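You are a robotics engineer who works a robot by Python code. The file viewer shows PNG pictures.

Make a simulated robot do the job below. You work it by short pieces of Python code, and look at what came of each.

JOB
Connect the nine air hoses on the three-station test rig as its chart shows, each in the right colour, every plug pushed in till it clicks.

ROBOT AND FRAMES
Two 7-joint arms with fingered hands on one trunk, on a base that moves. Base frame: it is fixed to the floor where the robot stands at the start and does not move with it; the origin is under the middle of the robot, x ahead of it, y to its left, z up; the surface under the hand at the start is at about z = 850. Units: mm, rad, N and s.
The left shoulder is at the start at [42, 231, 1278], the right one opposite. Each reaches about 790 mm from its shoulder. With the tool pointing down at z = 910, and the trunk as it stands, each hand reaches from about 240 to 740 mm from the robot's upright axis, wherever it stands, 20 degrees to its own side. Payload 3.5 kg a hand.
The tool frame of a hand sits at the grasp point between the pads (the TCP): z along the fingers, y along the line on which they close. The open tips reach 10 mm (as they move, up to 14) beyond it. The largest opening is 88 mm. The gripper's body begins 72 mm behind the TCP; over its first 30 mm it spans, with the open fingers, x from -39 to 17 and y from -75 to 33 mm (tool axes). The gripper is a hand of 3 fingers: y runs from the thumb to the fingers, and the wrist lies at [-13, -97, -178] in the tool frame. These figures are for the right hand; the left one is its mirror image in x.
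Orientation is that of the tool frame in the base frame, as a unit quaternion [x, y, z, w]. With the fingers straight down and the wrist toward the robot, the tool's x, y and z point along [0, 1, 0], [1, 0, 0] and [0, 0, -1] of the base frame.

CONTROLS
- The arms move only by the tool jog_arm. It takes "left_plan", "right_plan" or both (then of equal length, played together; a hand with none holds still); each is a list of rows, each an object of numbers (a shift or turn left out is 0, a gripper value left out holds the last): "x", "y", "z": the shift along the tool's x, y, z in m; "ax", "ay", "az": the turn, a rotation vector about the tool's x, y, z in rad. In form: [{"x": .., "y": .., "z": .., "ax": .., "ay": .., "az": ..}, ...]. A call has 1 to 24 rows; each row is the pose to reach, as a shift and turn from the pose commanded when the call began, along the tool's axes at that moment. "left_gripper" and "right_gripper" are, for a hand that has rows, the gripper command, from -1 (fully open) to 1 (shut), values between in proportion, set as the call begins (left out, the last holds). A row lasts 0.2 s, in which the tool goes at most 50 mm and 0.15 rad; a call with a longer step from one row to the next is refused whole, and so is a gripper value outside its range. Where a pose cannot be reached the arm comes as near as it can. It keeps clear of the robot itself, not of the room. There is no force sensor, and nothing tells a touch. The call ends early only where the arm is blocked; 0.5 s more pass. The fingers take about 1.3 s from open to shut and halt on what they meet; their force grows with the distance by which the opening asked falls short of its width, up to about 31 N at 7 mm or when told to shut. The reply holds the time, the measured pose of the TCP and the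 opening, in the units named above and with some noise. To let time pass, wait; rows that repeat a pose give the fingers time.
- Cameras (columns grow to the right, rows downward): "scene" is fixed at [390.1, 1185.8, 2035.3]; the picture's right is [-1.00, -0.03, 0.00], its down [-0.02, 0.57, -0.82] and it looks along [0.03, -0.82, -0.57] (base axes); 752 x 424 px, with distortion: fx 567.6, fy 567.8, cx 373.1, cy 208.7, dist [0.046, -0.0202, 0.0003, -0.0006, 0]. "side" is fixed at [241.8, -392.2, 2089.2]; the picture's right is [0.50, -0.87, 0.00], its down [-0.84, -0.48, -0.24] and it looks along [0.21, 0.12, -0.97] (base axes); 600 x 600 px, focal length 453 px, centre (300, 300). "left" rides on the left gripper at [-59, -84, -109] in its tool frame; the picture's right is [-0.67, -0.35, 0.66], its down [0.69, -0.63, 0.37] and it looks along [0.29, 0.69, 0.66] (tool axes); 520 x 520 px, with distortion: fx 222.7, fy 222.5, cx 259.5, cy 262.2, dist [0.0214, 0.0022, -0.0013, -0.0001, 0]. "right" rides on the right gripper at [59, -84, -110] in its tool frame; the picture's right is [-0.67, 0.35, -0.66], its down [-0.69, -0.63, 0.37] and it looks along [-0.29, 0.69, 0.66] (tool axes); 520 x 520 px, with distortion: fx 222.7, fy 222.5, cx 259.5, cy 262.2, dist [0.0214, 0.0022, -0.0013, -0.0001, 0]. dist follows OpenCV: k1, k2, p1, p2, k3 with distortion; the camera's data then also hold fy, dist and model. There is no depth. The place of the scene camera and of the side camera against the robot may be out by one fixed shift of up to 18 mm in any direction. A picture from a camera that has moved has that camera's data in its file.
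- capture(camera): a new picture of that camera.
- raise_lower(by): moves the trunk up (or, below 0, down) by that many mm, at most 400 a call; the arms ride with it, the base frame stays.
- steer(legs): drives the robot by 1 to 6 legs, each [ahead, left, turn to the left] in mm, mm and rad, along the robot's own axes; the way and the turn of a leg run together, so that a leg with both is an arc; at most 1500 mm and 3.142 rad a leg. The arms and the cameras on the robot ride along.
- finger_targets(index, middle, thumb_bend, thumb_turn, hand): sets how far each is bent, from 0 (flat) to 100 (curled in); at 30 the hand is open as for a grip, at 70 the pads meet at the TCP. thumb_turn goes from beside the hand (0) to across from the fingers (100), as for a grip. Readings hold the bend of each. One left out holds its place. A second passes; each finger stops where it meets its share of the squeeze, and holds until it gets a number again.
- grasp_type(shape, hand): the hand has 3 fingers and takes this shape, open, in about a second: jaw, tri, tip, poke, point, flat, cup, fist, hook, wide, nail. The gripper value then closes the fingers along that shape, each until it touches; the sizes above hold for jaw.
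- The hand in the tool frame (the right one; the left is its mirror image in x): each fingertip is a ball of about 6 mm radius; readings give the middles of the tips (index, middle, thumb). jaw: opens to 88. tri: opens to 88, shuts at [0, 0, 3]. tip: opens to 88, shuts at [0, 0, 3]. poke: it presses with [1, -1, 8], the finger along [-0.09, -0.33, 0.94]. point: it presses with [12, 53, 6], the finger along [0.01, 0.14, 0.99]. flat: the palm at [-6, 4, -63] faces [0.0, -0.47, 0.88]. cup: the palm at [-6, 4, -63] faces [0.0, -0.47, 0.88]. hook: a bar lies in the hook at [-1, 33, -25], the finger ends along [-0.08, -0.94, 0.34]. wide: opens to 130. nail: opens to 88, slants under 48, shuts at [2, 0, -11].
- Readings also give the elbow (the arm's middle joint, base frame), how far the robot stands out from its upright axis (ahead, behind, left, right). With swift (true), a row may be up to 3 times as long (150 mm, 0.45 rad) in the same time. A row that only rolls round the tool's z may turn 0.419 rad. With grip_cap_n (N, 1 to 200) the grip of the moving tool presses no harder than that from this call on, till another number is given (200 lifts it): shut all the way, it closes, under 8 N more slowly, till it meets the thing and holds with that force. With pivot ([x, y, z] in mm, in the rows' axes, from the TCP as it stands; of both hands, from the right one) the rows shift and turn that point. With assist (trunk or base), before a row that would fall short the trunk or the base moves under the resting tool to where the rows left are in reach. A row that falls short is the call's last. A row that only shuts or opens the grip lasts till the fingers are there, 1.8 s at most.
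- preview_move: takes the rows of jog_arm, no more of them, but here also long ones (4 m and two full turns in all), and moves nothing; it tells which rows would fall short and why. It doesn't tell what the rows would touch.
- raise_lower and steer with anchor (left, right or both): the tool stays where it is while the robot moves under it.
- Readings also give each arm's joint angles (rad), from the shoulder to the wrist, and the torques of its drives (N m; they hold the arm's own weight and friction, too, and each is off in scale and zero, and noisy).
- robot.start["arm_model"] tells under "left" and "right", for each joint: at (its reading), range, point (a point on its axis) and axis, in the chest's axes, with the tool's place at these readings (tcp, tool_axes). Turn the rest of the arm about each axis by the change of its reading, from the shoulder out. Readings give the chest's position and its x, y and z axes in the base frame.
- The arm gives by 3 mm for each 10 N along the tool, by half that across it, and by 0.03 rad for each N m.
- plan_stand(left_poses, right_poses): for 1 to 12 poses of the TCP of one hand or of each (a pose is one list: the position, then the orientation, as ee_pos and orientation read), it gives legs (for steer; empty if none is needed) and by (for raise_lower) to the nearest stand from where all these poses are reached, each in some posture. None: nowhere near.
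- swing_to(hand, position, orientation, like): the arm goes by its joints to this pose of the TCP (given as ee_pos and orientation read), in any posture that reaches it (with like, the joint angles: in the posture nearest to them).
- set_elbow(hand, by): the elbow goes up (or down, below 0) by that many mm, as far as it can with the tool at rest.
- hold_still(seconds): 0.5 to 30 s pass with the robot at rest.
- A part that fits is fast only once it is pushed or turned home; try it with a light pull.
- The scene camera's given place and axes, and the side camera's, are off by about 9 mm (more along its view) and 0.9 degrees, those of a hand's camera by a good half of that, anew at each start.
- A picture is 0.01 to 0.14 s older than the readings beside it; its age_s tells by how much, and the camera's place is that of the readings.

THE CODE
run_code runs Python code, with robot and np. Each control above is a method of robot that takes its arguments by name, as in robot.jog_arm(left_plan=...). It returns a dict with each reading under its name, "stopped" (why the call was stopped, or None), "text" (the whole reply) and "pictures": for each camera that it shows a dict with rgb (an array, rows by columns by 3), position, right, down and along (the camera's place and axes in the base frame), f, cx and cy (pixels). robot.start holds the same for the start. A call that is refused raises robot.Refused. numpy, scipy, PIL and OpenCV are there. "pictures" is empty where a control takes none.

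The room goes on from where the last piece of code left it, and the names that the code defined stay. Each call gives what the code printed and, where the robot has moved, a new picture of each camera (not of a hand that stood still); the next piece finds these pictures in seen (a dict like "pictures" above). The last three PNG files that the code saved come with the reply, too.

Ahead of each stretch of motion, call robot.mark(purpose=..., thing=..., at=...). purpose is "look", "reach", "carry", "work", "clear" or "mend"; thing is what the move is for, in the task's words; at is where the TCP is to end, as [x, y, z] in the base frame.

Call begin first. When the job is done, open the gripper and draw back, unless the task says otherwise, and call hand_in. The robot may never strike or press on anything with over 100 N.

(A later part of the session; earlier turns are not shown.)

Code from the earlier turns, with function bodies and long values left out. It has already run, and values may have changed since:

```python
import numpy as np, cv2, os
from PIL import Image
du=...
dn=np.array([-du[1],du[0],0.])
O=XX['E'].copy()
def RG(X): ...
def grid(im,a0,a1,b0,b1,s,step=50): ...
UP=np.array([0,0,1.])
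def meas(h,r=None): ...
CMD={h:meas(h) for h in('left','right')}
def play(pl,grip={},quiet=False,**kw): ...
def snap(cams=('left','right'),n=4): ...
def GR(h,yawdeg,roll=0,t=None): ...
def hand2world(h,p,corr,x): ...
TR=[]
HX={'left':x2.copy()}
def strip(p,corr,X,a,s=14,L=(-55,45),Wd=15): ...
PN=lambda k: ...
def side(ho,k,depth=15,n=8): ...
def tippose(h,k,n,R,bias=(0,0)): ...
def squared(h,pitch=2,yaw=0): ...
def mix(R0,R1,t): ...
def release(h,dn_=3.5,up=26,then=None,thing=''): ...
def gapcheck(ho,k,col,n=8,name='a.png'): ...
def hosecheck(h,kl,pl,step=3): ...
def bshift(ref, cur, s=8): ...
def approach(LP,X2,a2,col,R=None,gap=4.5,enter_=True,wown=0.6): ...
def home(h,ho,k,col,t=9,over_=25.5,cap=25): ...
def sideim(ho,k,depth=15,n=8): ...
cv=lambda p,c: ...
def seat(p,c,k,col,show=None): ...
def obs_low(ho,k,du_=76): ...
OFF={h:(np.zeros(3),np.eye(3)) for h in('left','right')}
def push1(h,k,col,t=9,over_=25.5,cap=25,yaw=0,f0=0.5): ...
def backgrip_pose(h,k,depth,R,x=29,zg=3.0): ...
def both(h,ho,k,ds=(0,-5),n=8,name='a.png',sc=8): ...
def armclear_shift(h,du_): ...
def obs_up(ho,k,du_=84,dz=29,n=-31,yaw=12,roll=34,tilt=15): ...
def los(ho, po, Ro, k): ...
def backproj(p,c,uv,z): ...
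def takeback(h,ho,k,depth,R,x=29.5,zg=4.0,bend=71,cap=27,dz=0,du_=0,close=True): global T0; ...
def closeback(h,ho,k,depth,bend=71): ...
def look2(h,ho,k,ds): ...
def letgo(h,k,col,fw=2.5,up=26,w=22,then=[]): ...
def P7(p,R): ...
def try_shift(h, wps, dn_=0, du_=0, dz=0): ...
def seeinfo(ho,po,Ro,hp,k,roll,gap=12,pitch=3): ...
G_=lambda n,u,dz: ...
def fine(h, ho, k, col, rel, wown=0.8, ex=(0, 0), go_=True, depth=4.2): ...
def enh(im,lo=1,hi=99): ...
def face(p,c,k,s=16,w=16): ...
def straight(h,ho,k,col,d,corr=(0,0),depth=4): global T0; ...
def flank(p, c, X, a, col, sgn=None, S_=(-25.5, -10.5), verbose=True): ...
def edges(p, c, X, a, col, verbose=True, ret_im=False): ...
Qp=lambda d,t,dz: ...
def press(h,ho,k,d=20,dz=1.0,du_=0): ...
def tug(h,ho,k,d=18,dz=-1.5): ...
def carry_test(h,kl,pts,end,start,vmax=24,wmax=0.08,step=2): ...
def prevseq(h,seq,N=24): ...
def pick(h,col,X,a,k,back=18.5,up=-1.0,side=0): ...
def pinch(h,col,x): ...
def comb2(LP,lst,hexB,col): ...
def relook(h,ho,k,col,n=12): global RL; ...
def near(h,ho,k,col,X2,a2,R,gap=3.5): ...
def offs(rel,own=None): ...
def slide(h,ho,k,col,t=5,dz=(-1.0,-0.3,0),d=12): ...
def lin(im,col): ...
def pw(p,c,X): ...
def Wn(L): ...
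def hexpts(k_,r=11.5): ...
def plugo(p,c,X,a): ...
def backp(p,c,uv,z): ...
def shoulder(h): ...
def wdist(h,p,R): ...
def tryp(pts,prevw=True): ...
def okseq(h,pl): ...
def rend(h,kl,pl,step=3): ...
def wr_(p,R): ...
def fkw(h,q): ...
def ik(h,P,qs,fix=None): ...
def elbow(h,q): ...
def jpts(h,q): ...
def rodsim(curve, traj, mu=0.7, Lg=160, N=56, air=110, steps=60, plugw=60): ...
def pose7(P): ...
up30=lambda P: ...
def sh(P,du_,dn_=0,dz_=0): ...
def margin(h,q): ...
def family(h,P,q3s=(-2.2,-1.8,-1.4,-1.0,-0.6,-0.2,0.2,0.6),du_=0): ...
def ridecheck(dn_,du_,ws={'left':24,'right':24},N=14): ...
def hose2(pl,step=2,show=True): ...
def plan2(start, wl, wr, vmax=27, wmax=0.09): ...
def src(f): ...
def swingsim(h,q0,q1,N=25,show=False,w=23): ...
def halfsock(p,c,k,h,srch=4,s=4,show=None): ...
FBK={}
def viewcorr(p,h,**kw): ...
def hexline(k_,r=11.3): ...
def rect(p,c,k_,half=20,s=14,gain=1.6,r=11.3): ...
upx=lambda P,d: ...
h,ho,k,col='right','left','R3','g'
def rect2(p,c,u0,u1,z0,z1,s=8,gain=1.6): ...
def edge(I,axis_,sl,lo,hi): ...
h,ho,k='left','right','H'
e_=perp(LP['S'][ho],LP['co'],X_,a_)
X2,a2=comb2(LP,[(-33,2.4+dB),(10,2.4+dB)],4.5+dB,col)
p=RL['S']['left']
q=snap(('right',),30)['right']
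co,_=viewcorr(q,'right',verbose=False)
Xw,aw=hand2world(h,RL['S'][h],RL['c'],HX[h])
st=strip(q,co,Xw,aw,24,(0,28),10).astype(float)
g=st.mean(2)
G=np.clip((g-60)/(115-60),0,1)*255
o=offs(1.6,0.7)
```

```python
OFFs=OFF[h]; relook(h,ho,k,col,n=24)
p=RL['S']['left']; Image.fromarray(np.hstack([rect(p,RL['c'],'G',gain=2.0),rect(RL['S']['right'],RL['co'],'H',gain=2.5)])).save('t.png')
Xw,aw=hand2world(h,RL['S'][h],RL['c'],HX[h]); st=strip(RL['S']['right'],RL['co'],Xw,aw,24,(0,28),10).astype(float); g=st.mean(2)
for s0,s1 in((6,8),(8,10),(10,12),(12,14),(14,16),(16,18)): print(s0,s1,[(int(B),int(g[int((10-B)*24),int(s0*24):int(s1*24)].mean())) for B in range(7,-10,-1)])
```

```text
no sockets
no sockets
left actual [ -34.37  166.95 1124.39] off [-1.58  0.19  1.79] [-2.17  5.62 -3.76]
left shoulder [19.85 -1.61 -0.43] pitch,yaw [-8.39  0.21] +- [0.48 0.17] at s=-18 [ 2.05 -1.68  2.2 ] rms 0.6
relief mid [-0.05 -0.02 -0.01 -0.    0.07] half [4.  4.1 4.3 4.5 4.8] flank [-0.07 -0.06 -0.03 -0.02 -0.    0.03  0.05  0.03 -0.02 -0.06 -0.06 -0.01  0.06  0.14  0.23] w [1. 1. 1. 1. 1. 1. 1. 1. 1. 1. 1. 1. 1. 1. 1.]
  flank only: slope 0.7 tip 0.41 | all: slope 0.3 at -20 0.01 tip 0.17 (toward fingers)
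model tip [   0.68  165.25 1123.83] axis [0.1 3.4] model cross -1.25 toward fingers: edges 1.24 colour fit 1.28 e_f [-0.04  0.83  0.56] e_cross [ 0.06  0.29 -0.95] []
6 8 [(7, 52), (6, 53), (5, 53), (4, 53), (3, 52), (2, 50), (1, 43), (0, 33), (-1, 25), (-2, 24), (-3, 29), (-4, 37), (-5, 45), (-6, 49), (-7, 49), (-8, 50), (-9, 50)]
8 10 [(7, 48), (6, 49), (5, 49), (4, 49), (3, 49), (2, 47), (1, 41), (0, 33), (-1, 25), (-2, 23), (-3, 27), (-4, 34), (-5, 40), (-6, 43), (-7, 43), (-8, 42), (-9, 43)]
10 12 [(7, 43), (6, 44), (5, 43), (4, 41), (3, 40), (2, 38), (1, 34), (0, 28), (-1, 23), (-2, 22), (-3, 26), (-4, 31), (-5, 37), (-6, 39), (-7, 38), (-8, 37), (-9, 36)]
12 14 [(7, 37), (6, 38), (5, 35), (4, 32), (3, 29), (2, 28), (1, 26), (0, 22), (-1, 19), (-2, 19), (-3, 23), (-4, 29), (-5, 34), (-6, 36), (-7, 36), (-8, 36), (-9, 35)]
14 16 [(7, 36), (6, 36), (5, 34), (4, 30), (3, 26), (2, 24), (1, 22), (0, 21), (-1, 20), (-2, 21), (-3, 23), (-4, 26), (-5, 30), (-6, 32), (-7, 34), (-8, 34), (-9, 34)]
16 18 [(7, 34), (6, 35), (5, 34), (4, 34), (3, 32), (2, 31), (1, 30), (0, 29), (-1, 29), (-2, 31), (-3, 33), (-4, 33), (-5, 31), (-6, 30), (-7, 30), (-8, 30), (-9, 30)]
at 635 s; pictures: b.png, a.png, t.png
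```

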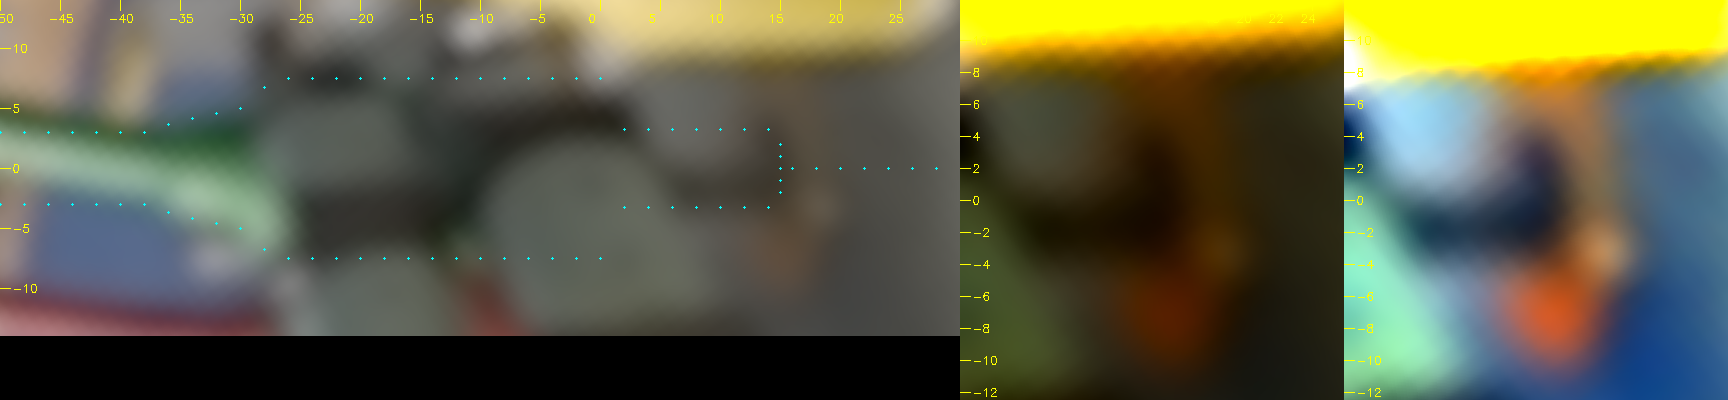

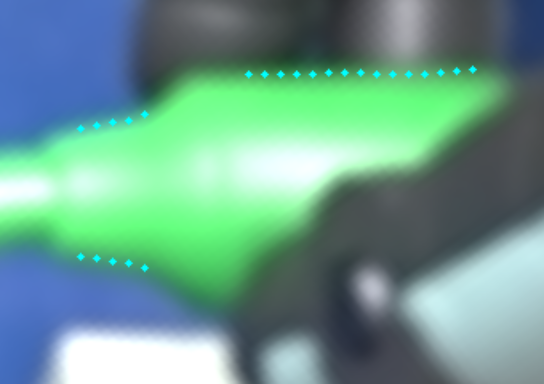

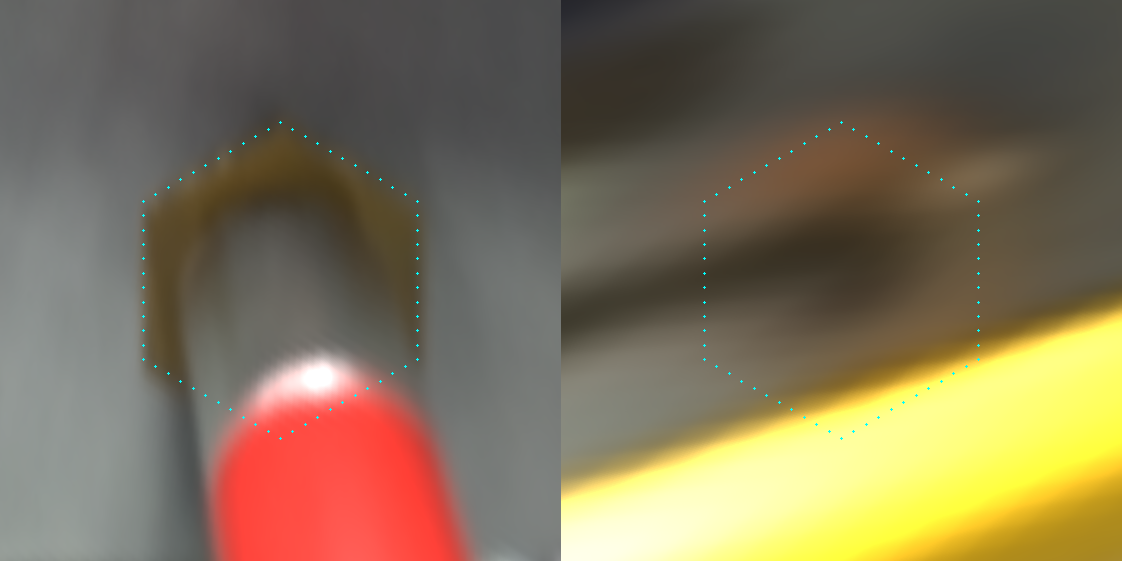

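```python
o=offs(-1.4,1.4); print(o)
robot.mark(purpose='mend',thing='green hose plug into port H',at=[float(v) for v in meas(h)[0]-2*dn])
cp,cR=CMD[h]; l=-(o[0]*du+o[1]*UP)*0.85
play({h:[(cp-2.5*dn+0.3*l,cR),(cp-3.8*dn+l,cR)]},quiet=True)
relook(h,ho,k,col,n=24)
p=RL['S']['left']; Image.fromarray(np.hstack([rect(p,RL['c'],'G',gain=2.0),rect(RL['S']['right'],RL['co'],'H',gain=2.5)])).save('t.png')
Xw,aw=hand2world(h,RL['S'][h],RL['c'],HX[h]); st=strip(RL['S']['right'],RL['co'],Xw,aw,24,(0,28),10).astype(float); g=st.mean(2)
for s0,s1 in((8,10),(10,12),(12,14),(14,16),(16,18),(18,20)): print(s0,s1,[(int(B),int(g[int((10-B)*24),int(s0*24):int(s1*24)].mean())) for B in range(7,-10,-1)])
```

```text
[0.57 1.64]
no sockets
no sockets
left actual [ -38.05  164.98 1122.6 ] off [-1.46 -1.29  1.39] [-0.68  6.3  -2.36]
left shoulder [20.69 -1.62 -0.74] pitch,yaw [-8.97  0.16] +- [0.5  0.17] at s=-18 [ 2.91 -1.67  2.07] rms 0.57
relief mid [-0.12 -0.07 -0.06 -0.04  0.04] half [3.9 4.1 4.3 4.4 4.7] flank [-0.07 -0.05 -0.03 -0.02  0.    0.04  0.06  0.03 -0.01 -0.03 -0.02  0.05  0.13  0.21  0.31] w [1. 1. 1. 1. 1. 1. 1. 1. 1. 1. 1. 1. 1. 1. 1.]
  flank only: slope 1.0 tip 0.63 | all: slope 0.6 at -20 0.03 tip 0.36 (toward fingers)
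model tip [  -2.56  163.22 1122.09] axis [0.  3.5] model cross -0.18 toward fingers: edges -1.21 colour fit -1.2 e_f [-0.03  0.83  0.56] e_cross [ 0.06  0.29 -0.95] []
8 10 [(7, 68), (6, 53), (5, 54), (4, 56), (3, 56), (2, 54), (1, 47), (0, 39), (-1, 32), (-2, 29), (-3, 33), (-4, 38), (-5, 41), (-6, 41), (-7, 40), (-8, 40), (-9, 42)]
10 12 [(7, 65), (6, 50), (5, 51), (4, 53), (3, 53), (2, 52), (1, 47), (0, 39), (-1, 33), (-2, 31), (-3, 33), (-4, 37), (-5, 39), (-6, 38), (-7, 37), (-8, 36), (-9, 36)]
12 14 [(7, 60), (6, 47), (5, 47), (4, 48), (3, 48), (2, 46), (1, 41), (0, 35), (-1, 30), (-2, 30), (-3, 32), (-4, 35), (-5, 36), (-6, 35), (-7, 33), (-8, 32), (-9, 32)]
14 16 [(7, 52), (6, 40), (5, 40), (4, 39), (3, 38), (2, 36), (1, 32), (0, 27), (-1, 24), (-2, 24), (-3, 26), (-4, 29), (-5, 32), (-6, 32), (-7, 32), (-8, 33), (-9, 33)]
16 18 [(7, 48), (6, 36), (5, 36), (4, 35), (3, 32), (2, 29), (1, 25), (0, 22), (-1, 19), (-2, 19), (-3, 19), (-4, 21), (-5, 24), (-6, 28), (-7, 31), (-8, 33), (-9, 34)]
18 20 [(7, 48), (6, 36), (5, 35), (4, 34), (3, 33), (2, 31), (1, 28), (0, 26), (-1, 25), (-2, 24), (-3, 24), (-4, 25), (-5, 26), (-6, 29), (-7, 31), (-8, 32), (-9, 34)]
at 636 s; pictures: scene, side, b.png, a.png, t.png
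```

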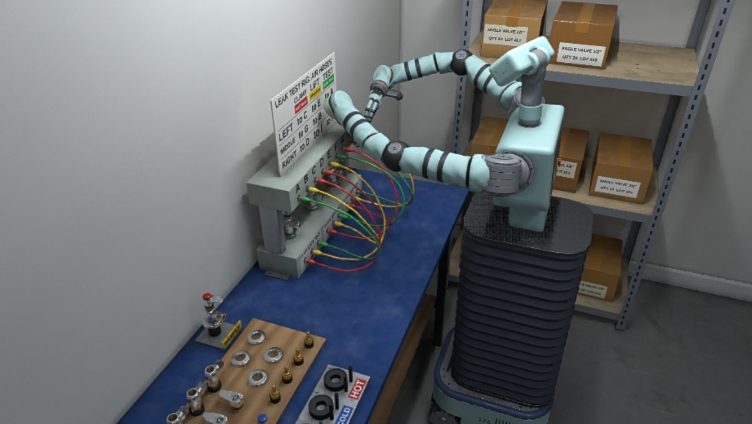

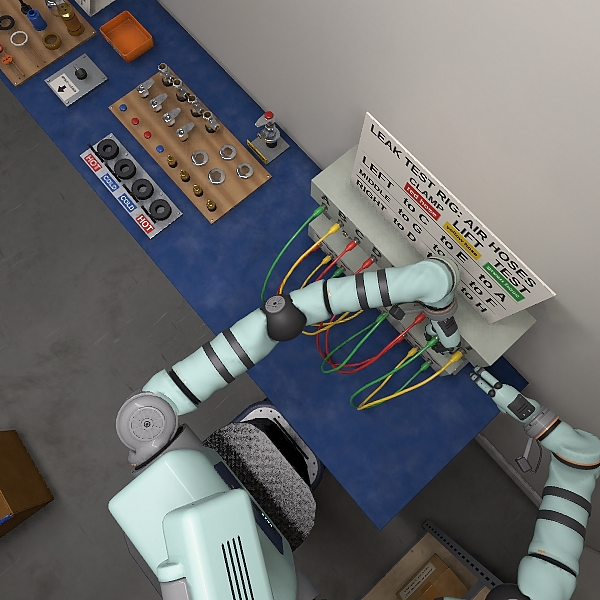

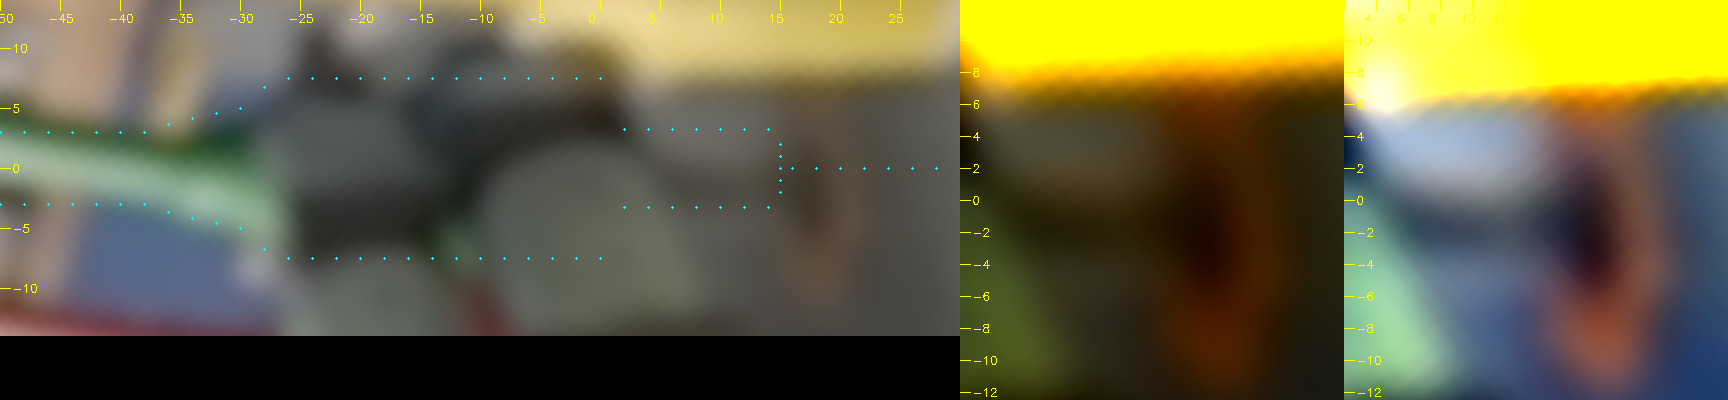

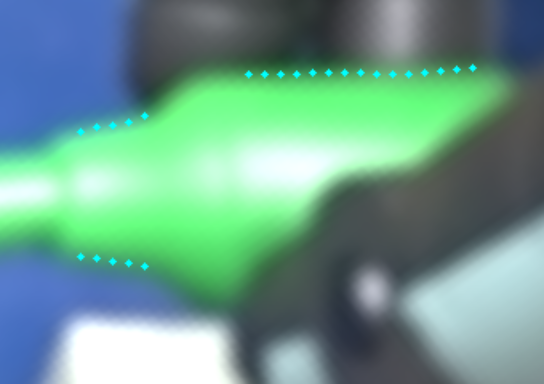

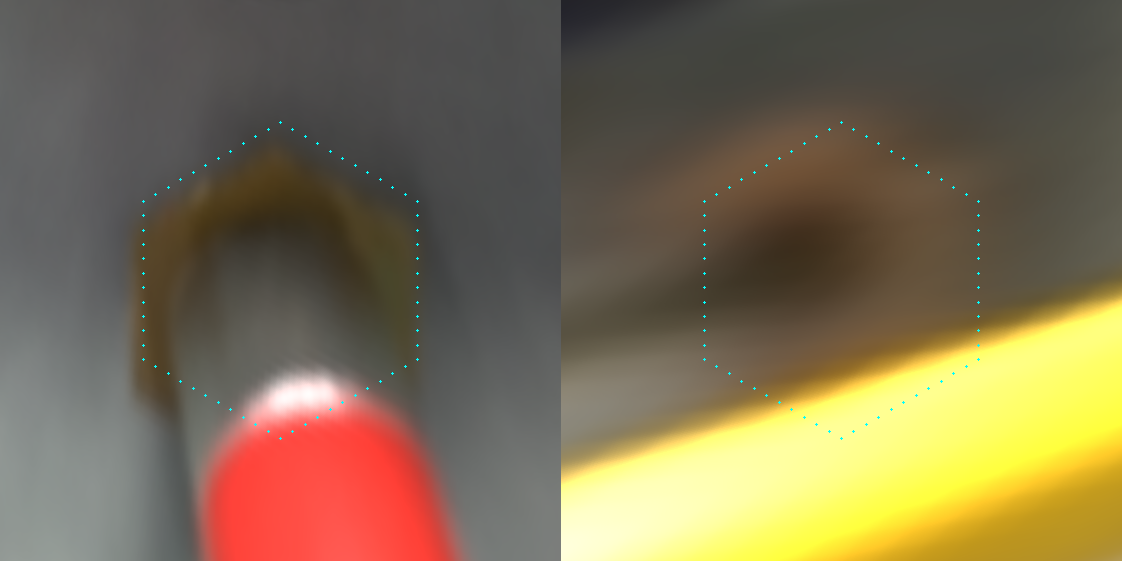

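```python
o=offs(1.2,-0.3); print(o)
r=straight(h,ho,k,col,5.0,-o*0.3)
p=r[1]; Image.fromarray(rect(p,r[2],'G',gain=2.0)).save('b.png')
```

```text
[ 0.41 -1.13]
no sockets
left shoulder [20.38 -1.69 -1.2 ] pitch,yaw [-9.79  0.15] +- [0.47 0.17] at s=-18 [ 2.65 -1.74  1.86] rms 0.57
hand pushes (n,u,z) [ 2.29 -0.47 -0.08] res [ 0.71 -0.42 -0.26  0.   -0.04 -0.04 -0.05]
TCP [ -31.3  166.1 1123.8] lag [1.7 1.2 0.9] depth 4.2 tip [ 164.4 1124.7] w 8.1 [[-4.2, 9.3, 3.5], [8.0, 9.4, 3.8], [-0.9, -12.1, 1.1]]
no sockets
at 637 s; pictures: scene, left, side, t.png, a.png, b.png
```

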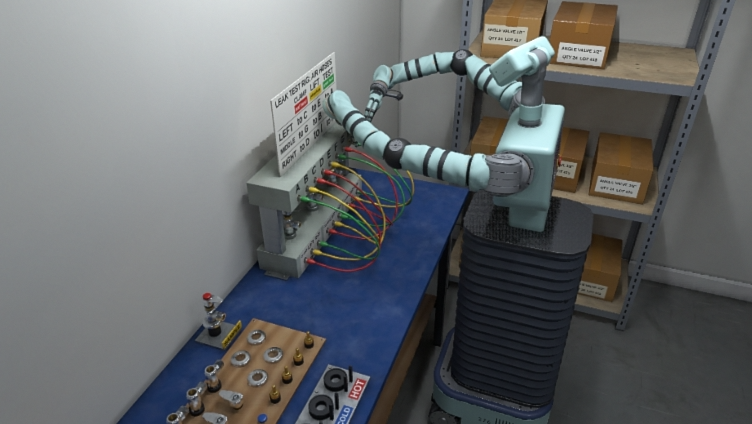

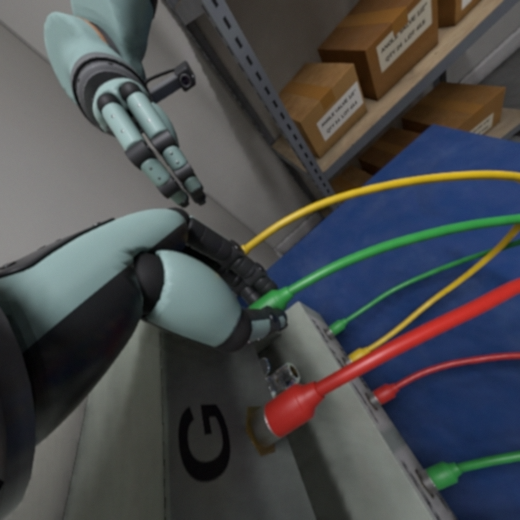

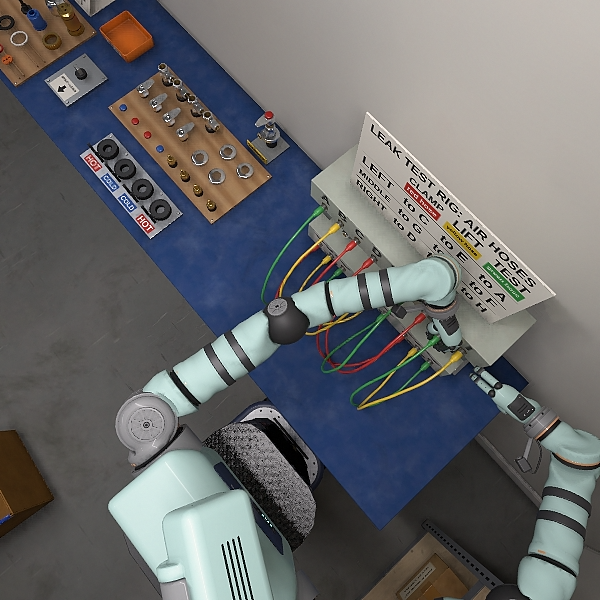

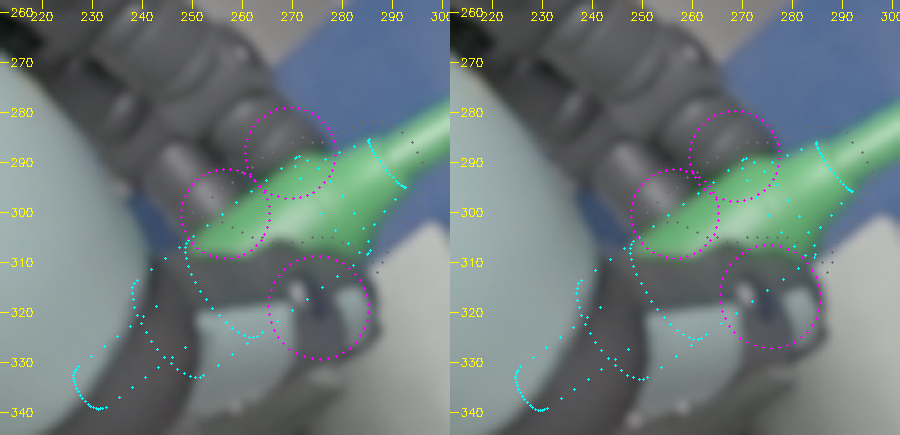

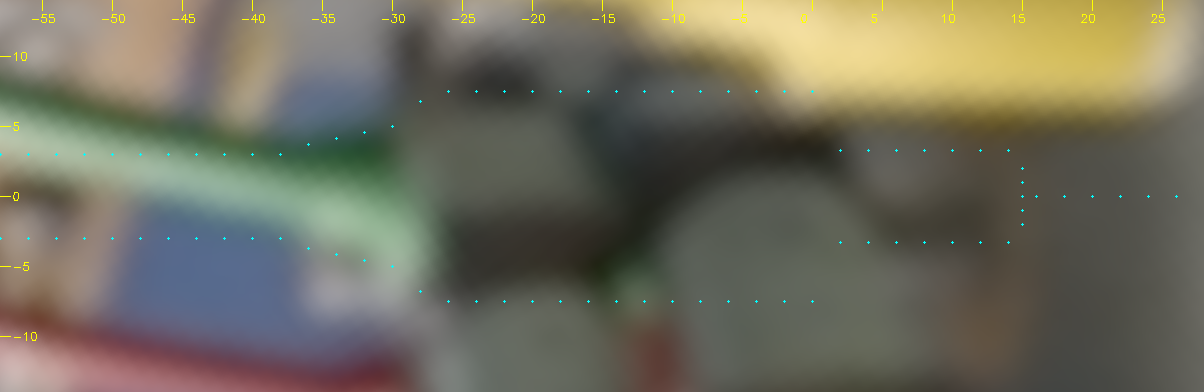

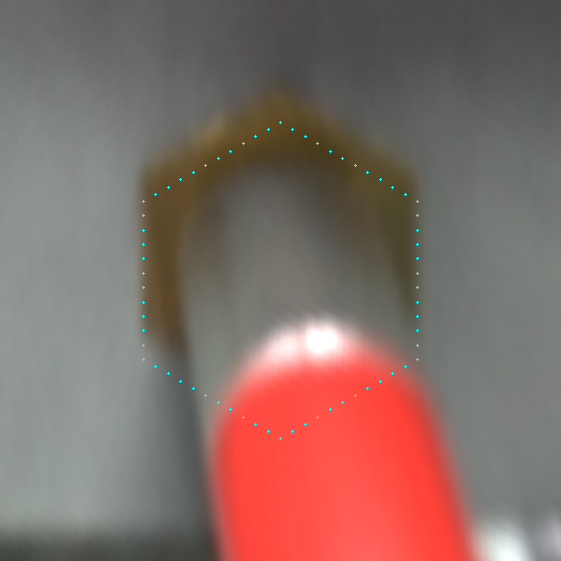

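```python
R=OFF[h][1]@CMD[h][1]; o_=tippose(h,k,3.0,R)[0]-CMD[h][0]; print(RG(O+o_).round(2),RG(O+OFF[h][0]).round(2)); OFF[h]=(0.7*o_+0.3*OFF[h][0],OFF[h][1])
d_=slide(h,ho,k,col,t=10,dz=(-0.4,0.4,0.9),d=12.5); print(d_); side(ho,k,9)
```

```text
[-0.91  0.61  1.41] [-1.46 -1.29  1.39]
[(8.0, 'beam', 'f'), (23.3, 'plugI', 'f'), (24.7, 'plugG', 't')] [2.9 0.6 1.4]
no sockets
left shoulder [19.26 -1.77  3.84] pitch,yaw [4.66 0.08] +- [0.36 0.16] at s=-18 [ 1.32 -1.8   2.38] rms 0.7
hand pushes (n,u,z) [ 9.01 -0.46  2.64] res [-0.68 -1.22  1.32  0.32 -0.11 -0.13 -0.18]
TCP [ -26.2  167.4 1124.4] lag [-2.7  0.7 -1. ] depth 8.3 tip [ 165.6 1122.4] w 7.7 [[-5.1, 8.7, 2.5], [8.6, 9.7, 4.2], [-1.2, -12.3, 2.3]]
8.328422450320907
no sockets
at 639 s; pictures: scene, left, side, t.png, a.png
```

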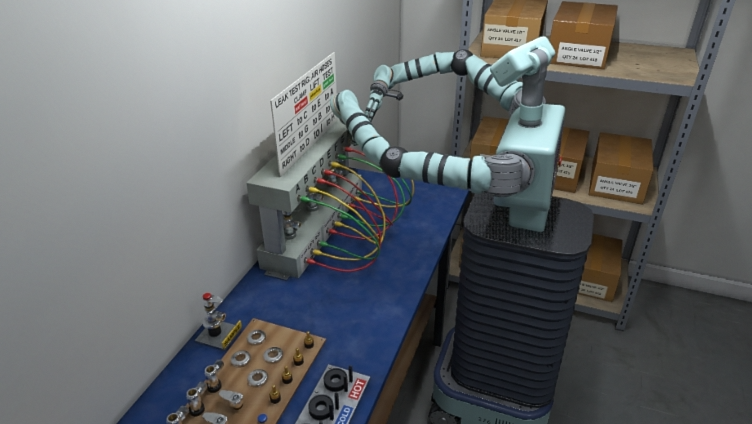

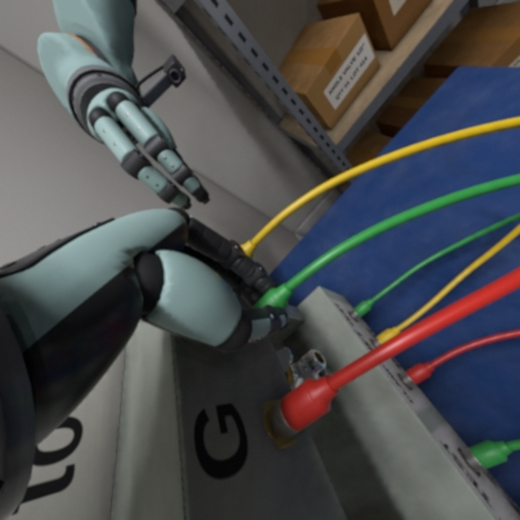

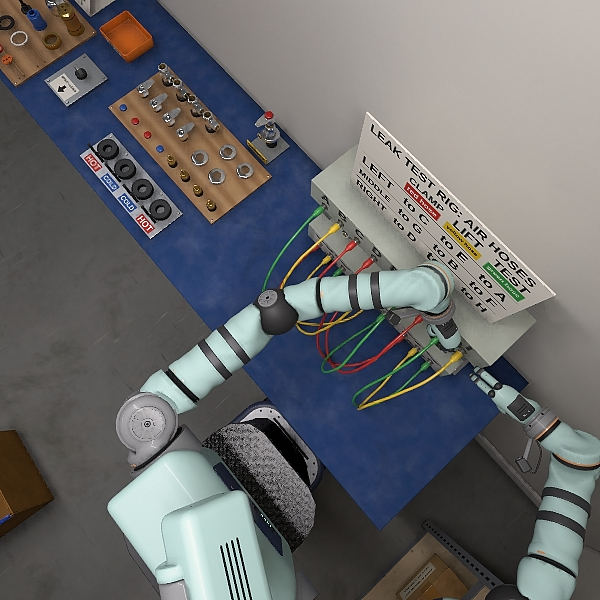

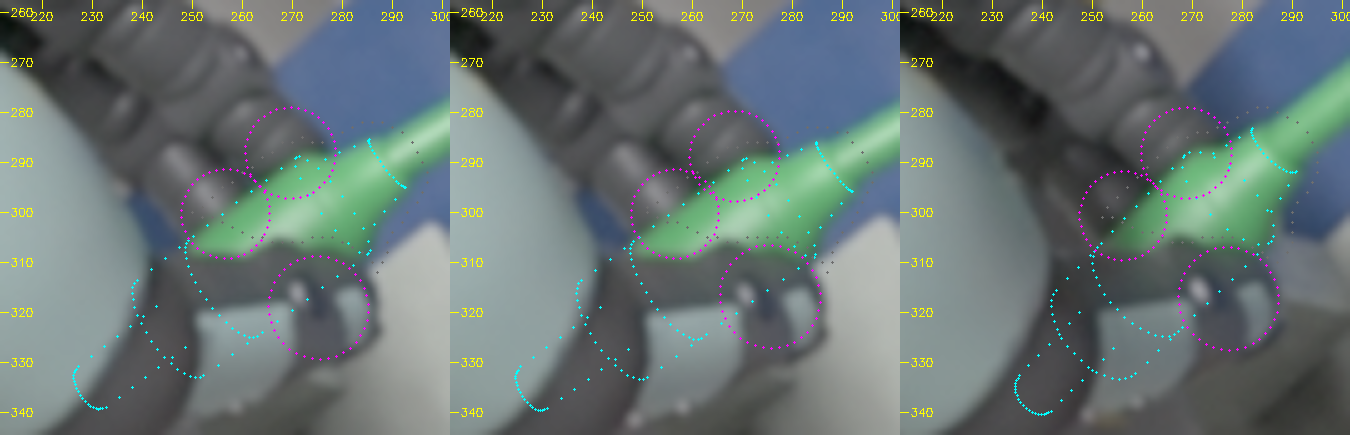

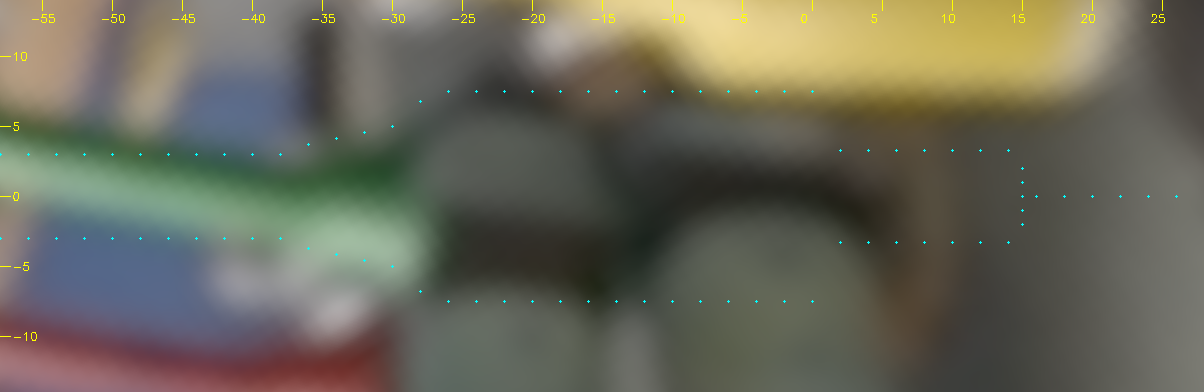

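```python
takeback(h,ho,k,8.5,GR(h,0,0,10),dz=0,x=30)
```

```text
shift [-13.6  -1.8  -1.1] turn 4.6 [(10.1, 'beam', 'f'), (18.4, 'plugG', 't'), (20.2, 'plugI', 'f')]
no sockets
no sockets
open at [ -36.9  165.  1124. ] wanted [ -37.   165.  1124.3]
hand pushes (n,u,z) [1.29 0.92 1.06] res [ 0.2  -0.16 -0.09  0.48 -0.06 -0.04 -0.11]
[[-4.5, 8.9, 3.4], [8.3, 15.9, 2.6], [-1.2, -7.4, 1.9]] [66.0, 60.0, 69.0, 100.0] 641.3
no sockets
no sockets
TCP [ -37.6  164.  1123.7] lag [-0.6 -1.  -0.6] pinch [ -39.9  164.8 1120.6] port [ 165.  1122.4]
at 641 s; pictures: scene, left, side, b.png, a.png
```

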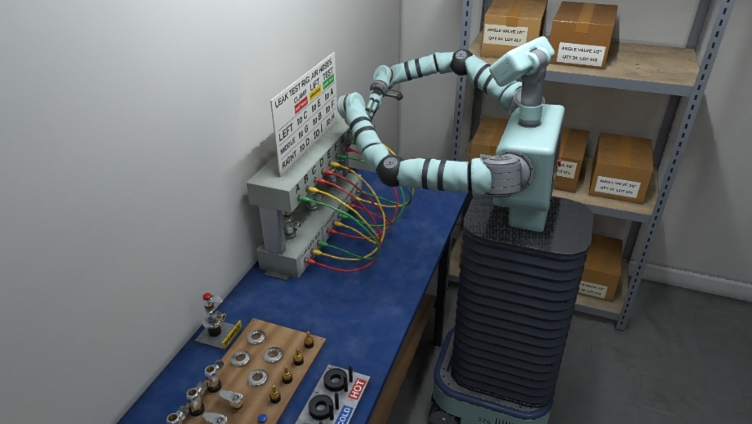

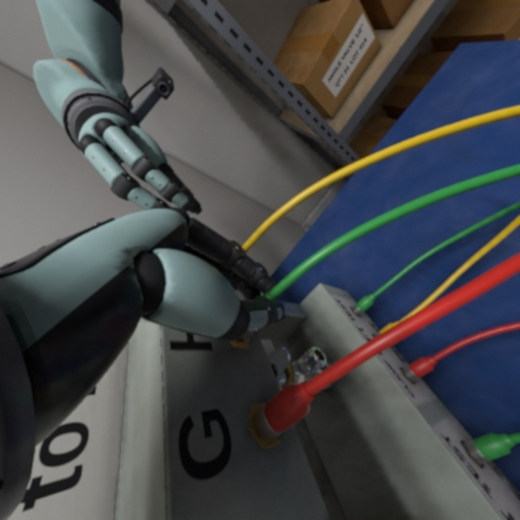

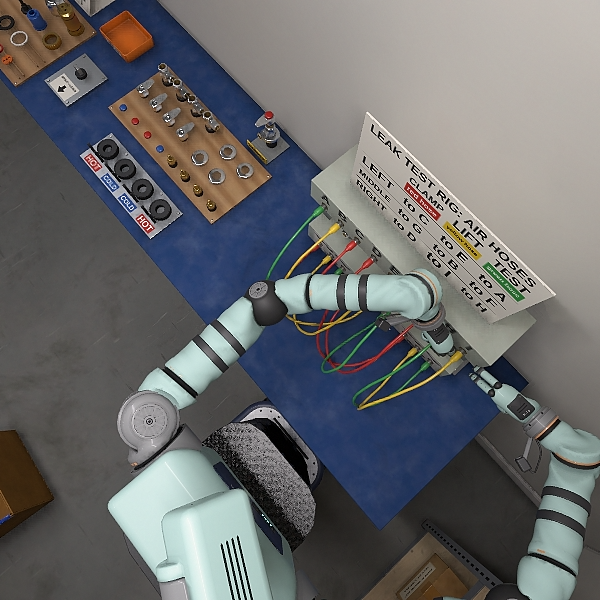

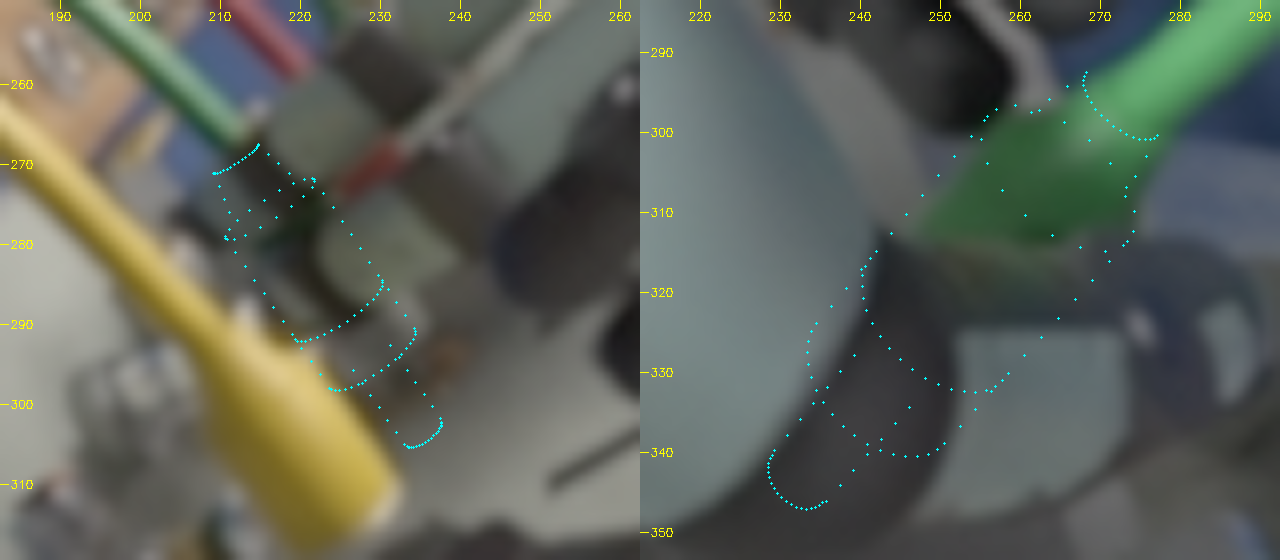

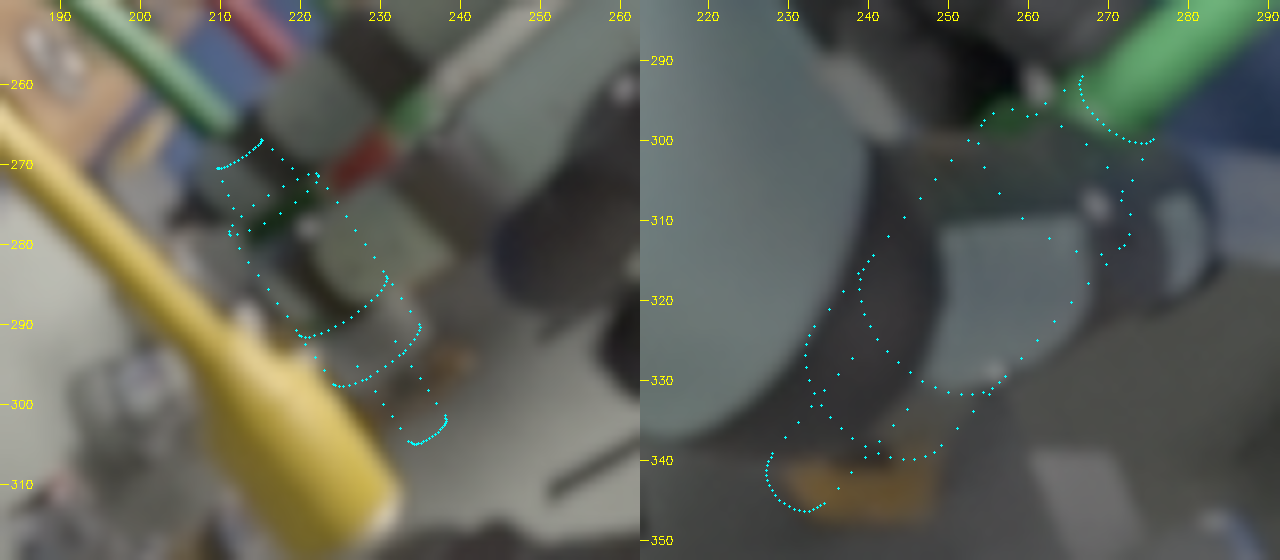

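```python
S,C=press(h,ho,k,d=20.5,dz=1.6,du_=0.2)
```

```text
hand pushes (n,u,z) [28.85  3.56 -0.21] res [ 1.17 -2.51  0.59  1.01 -0.28 -0.32 -0.43]
[[-5.9, 8.9, 3.7], [8.3, 15.9, 2.6], [-2.7, -7.9, 3.0]] [66.0, 60.0, 69.0, 100.0] 642.9
no sockets
no sockets
TCP [ -26.   162.8 1126.1] lag [-9.5 -2.4  0.2] pinch [ -29.7  163.3 1122. ] port [ 165.  1122.4]
at 643 s; pictures: scene, right, left, side, a.png
```

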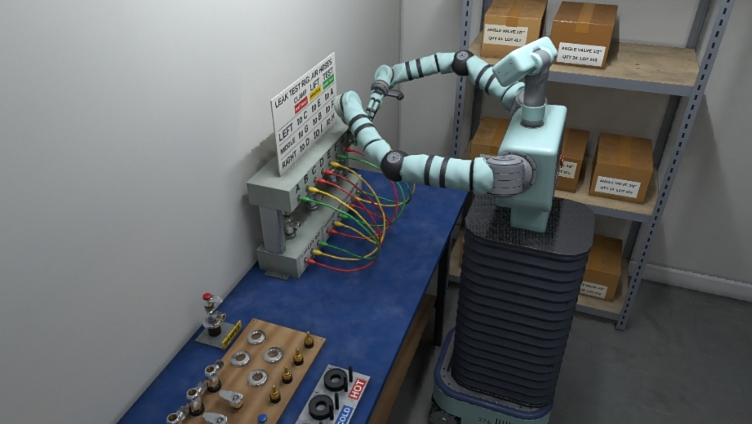

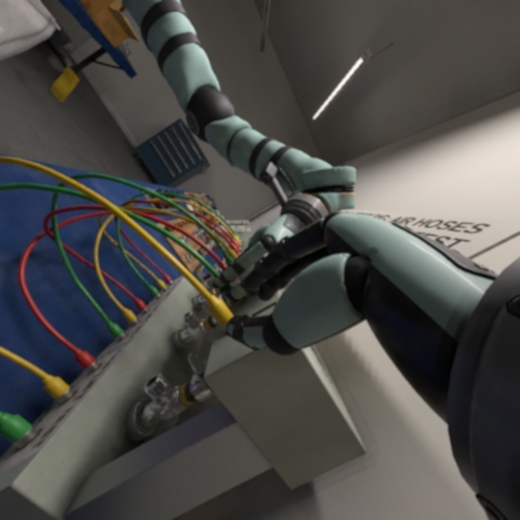

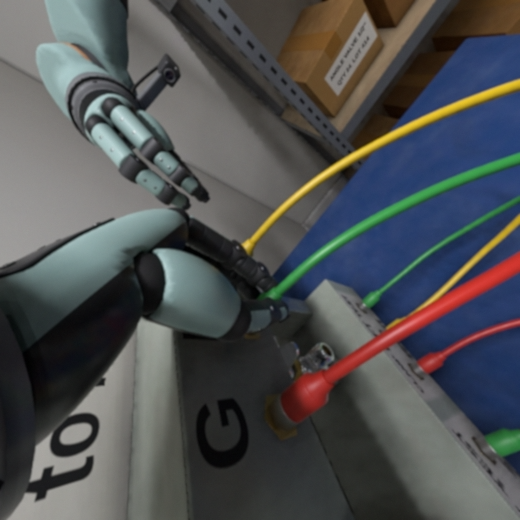

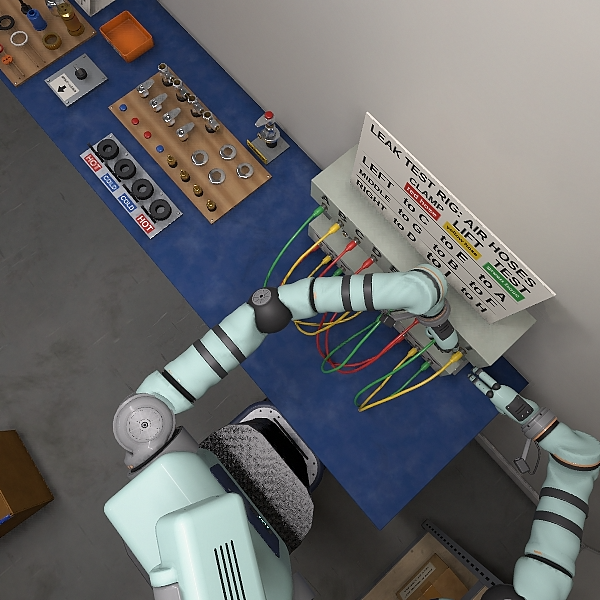

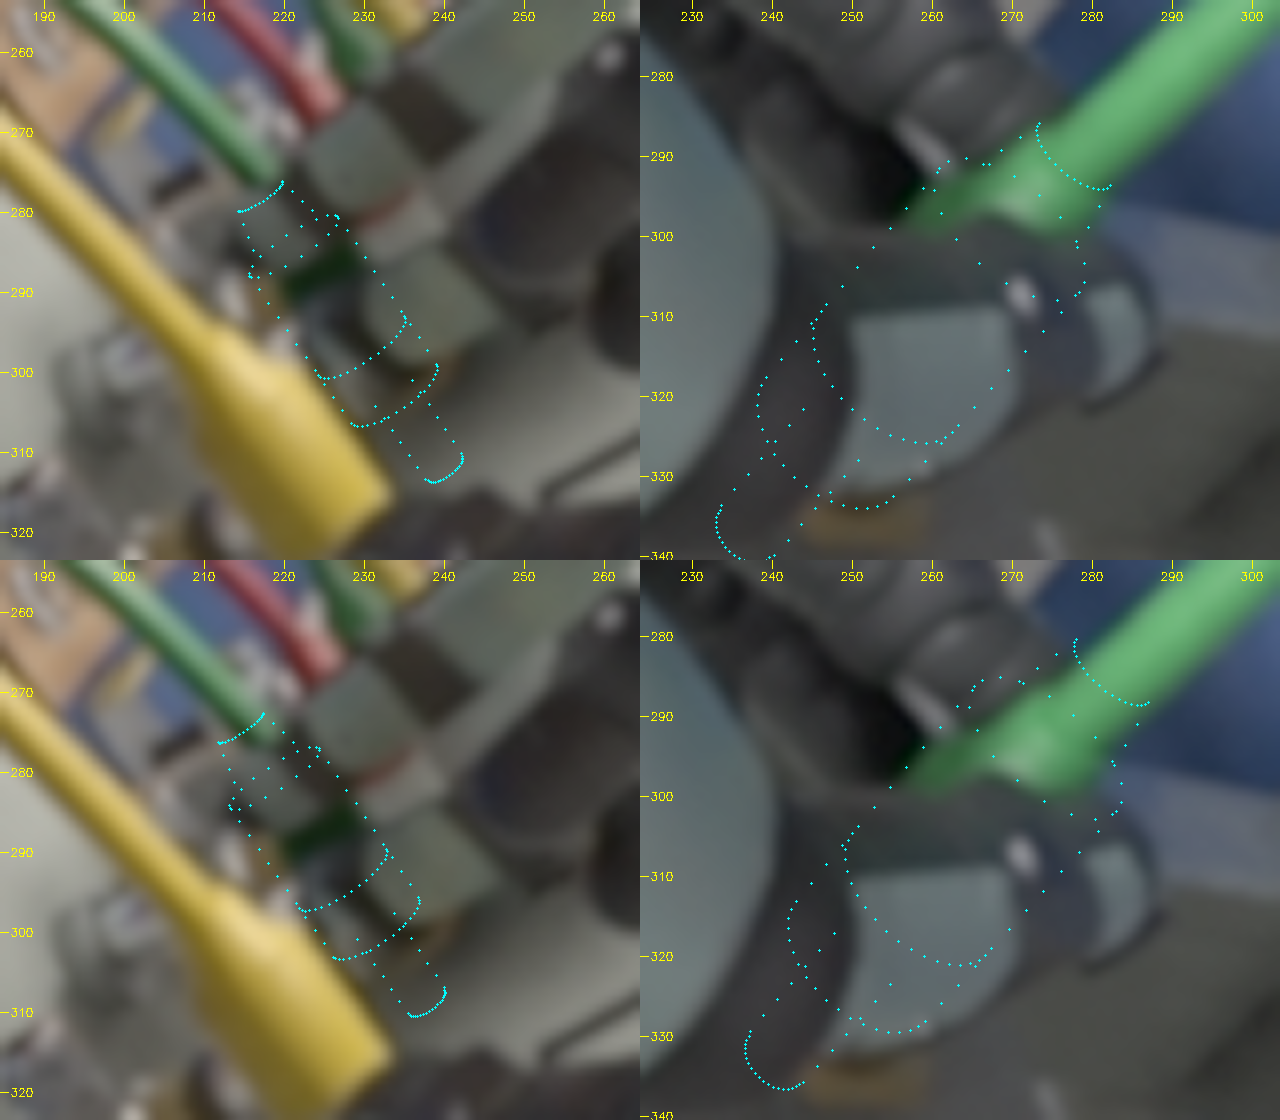

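```python
S,C=tug(h,ho,k,d=18.5,dz=-1.3)
```

```text
hand pushes (n,u,z) [-9.22 -0.52  2.16] res [ 0.23  0.45 -0.32 -0.52  0.11  0.04 -0.1 ]
[[-6.4, 7.1, 3.5], [10.5, 13.7, 2.6], [0.0, -7.1, 1.1]] [68.0, 64.0, 68.0, 100.0] 644.2
no sockets
no sockets
TCP [ -33.7  163.6 1125. ] lag [ 1.3 -1.6  0.4] pinch [ -36.4  163.6 1122.2] port [ 165.  1122.4]
at 644 s; pictures: scene, right, left, side, a.png
```

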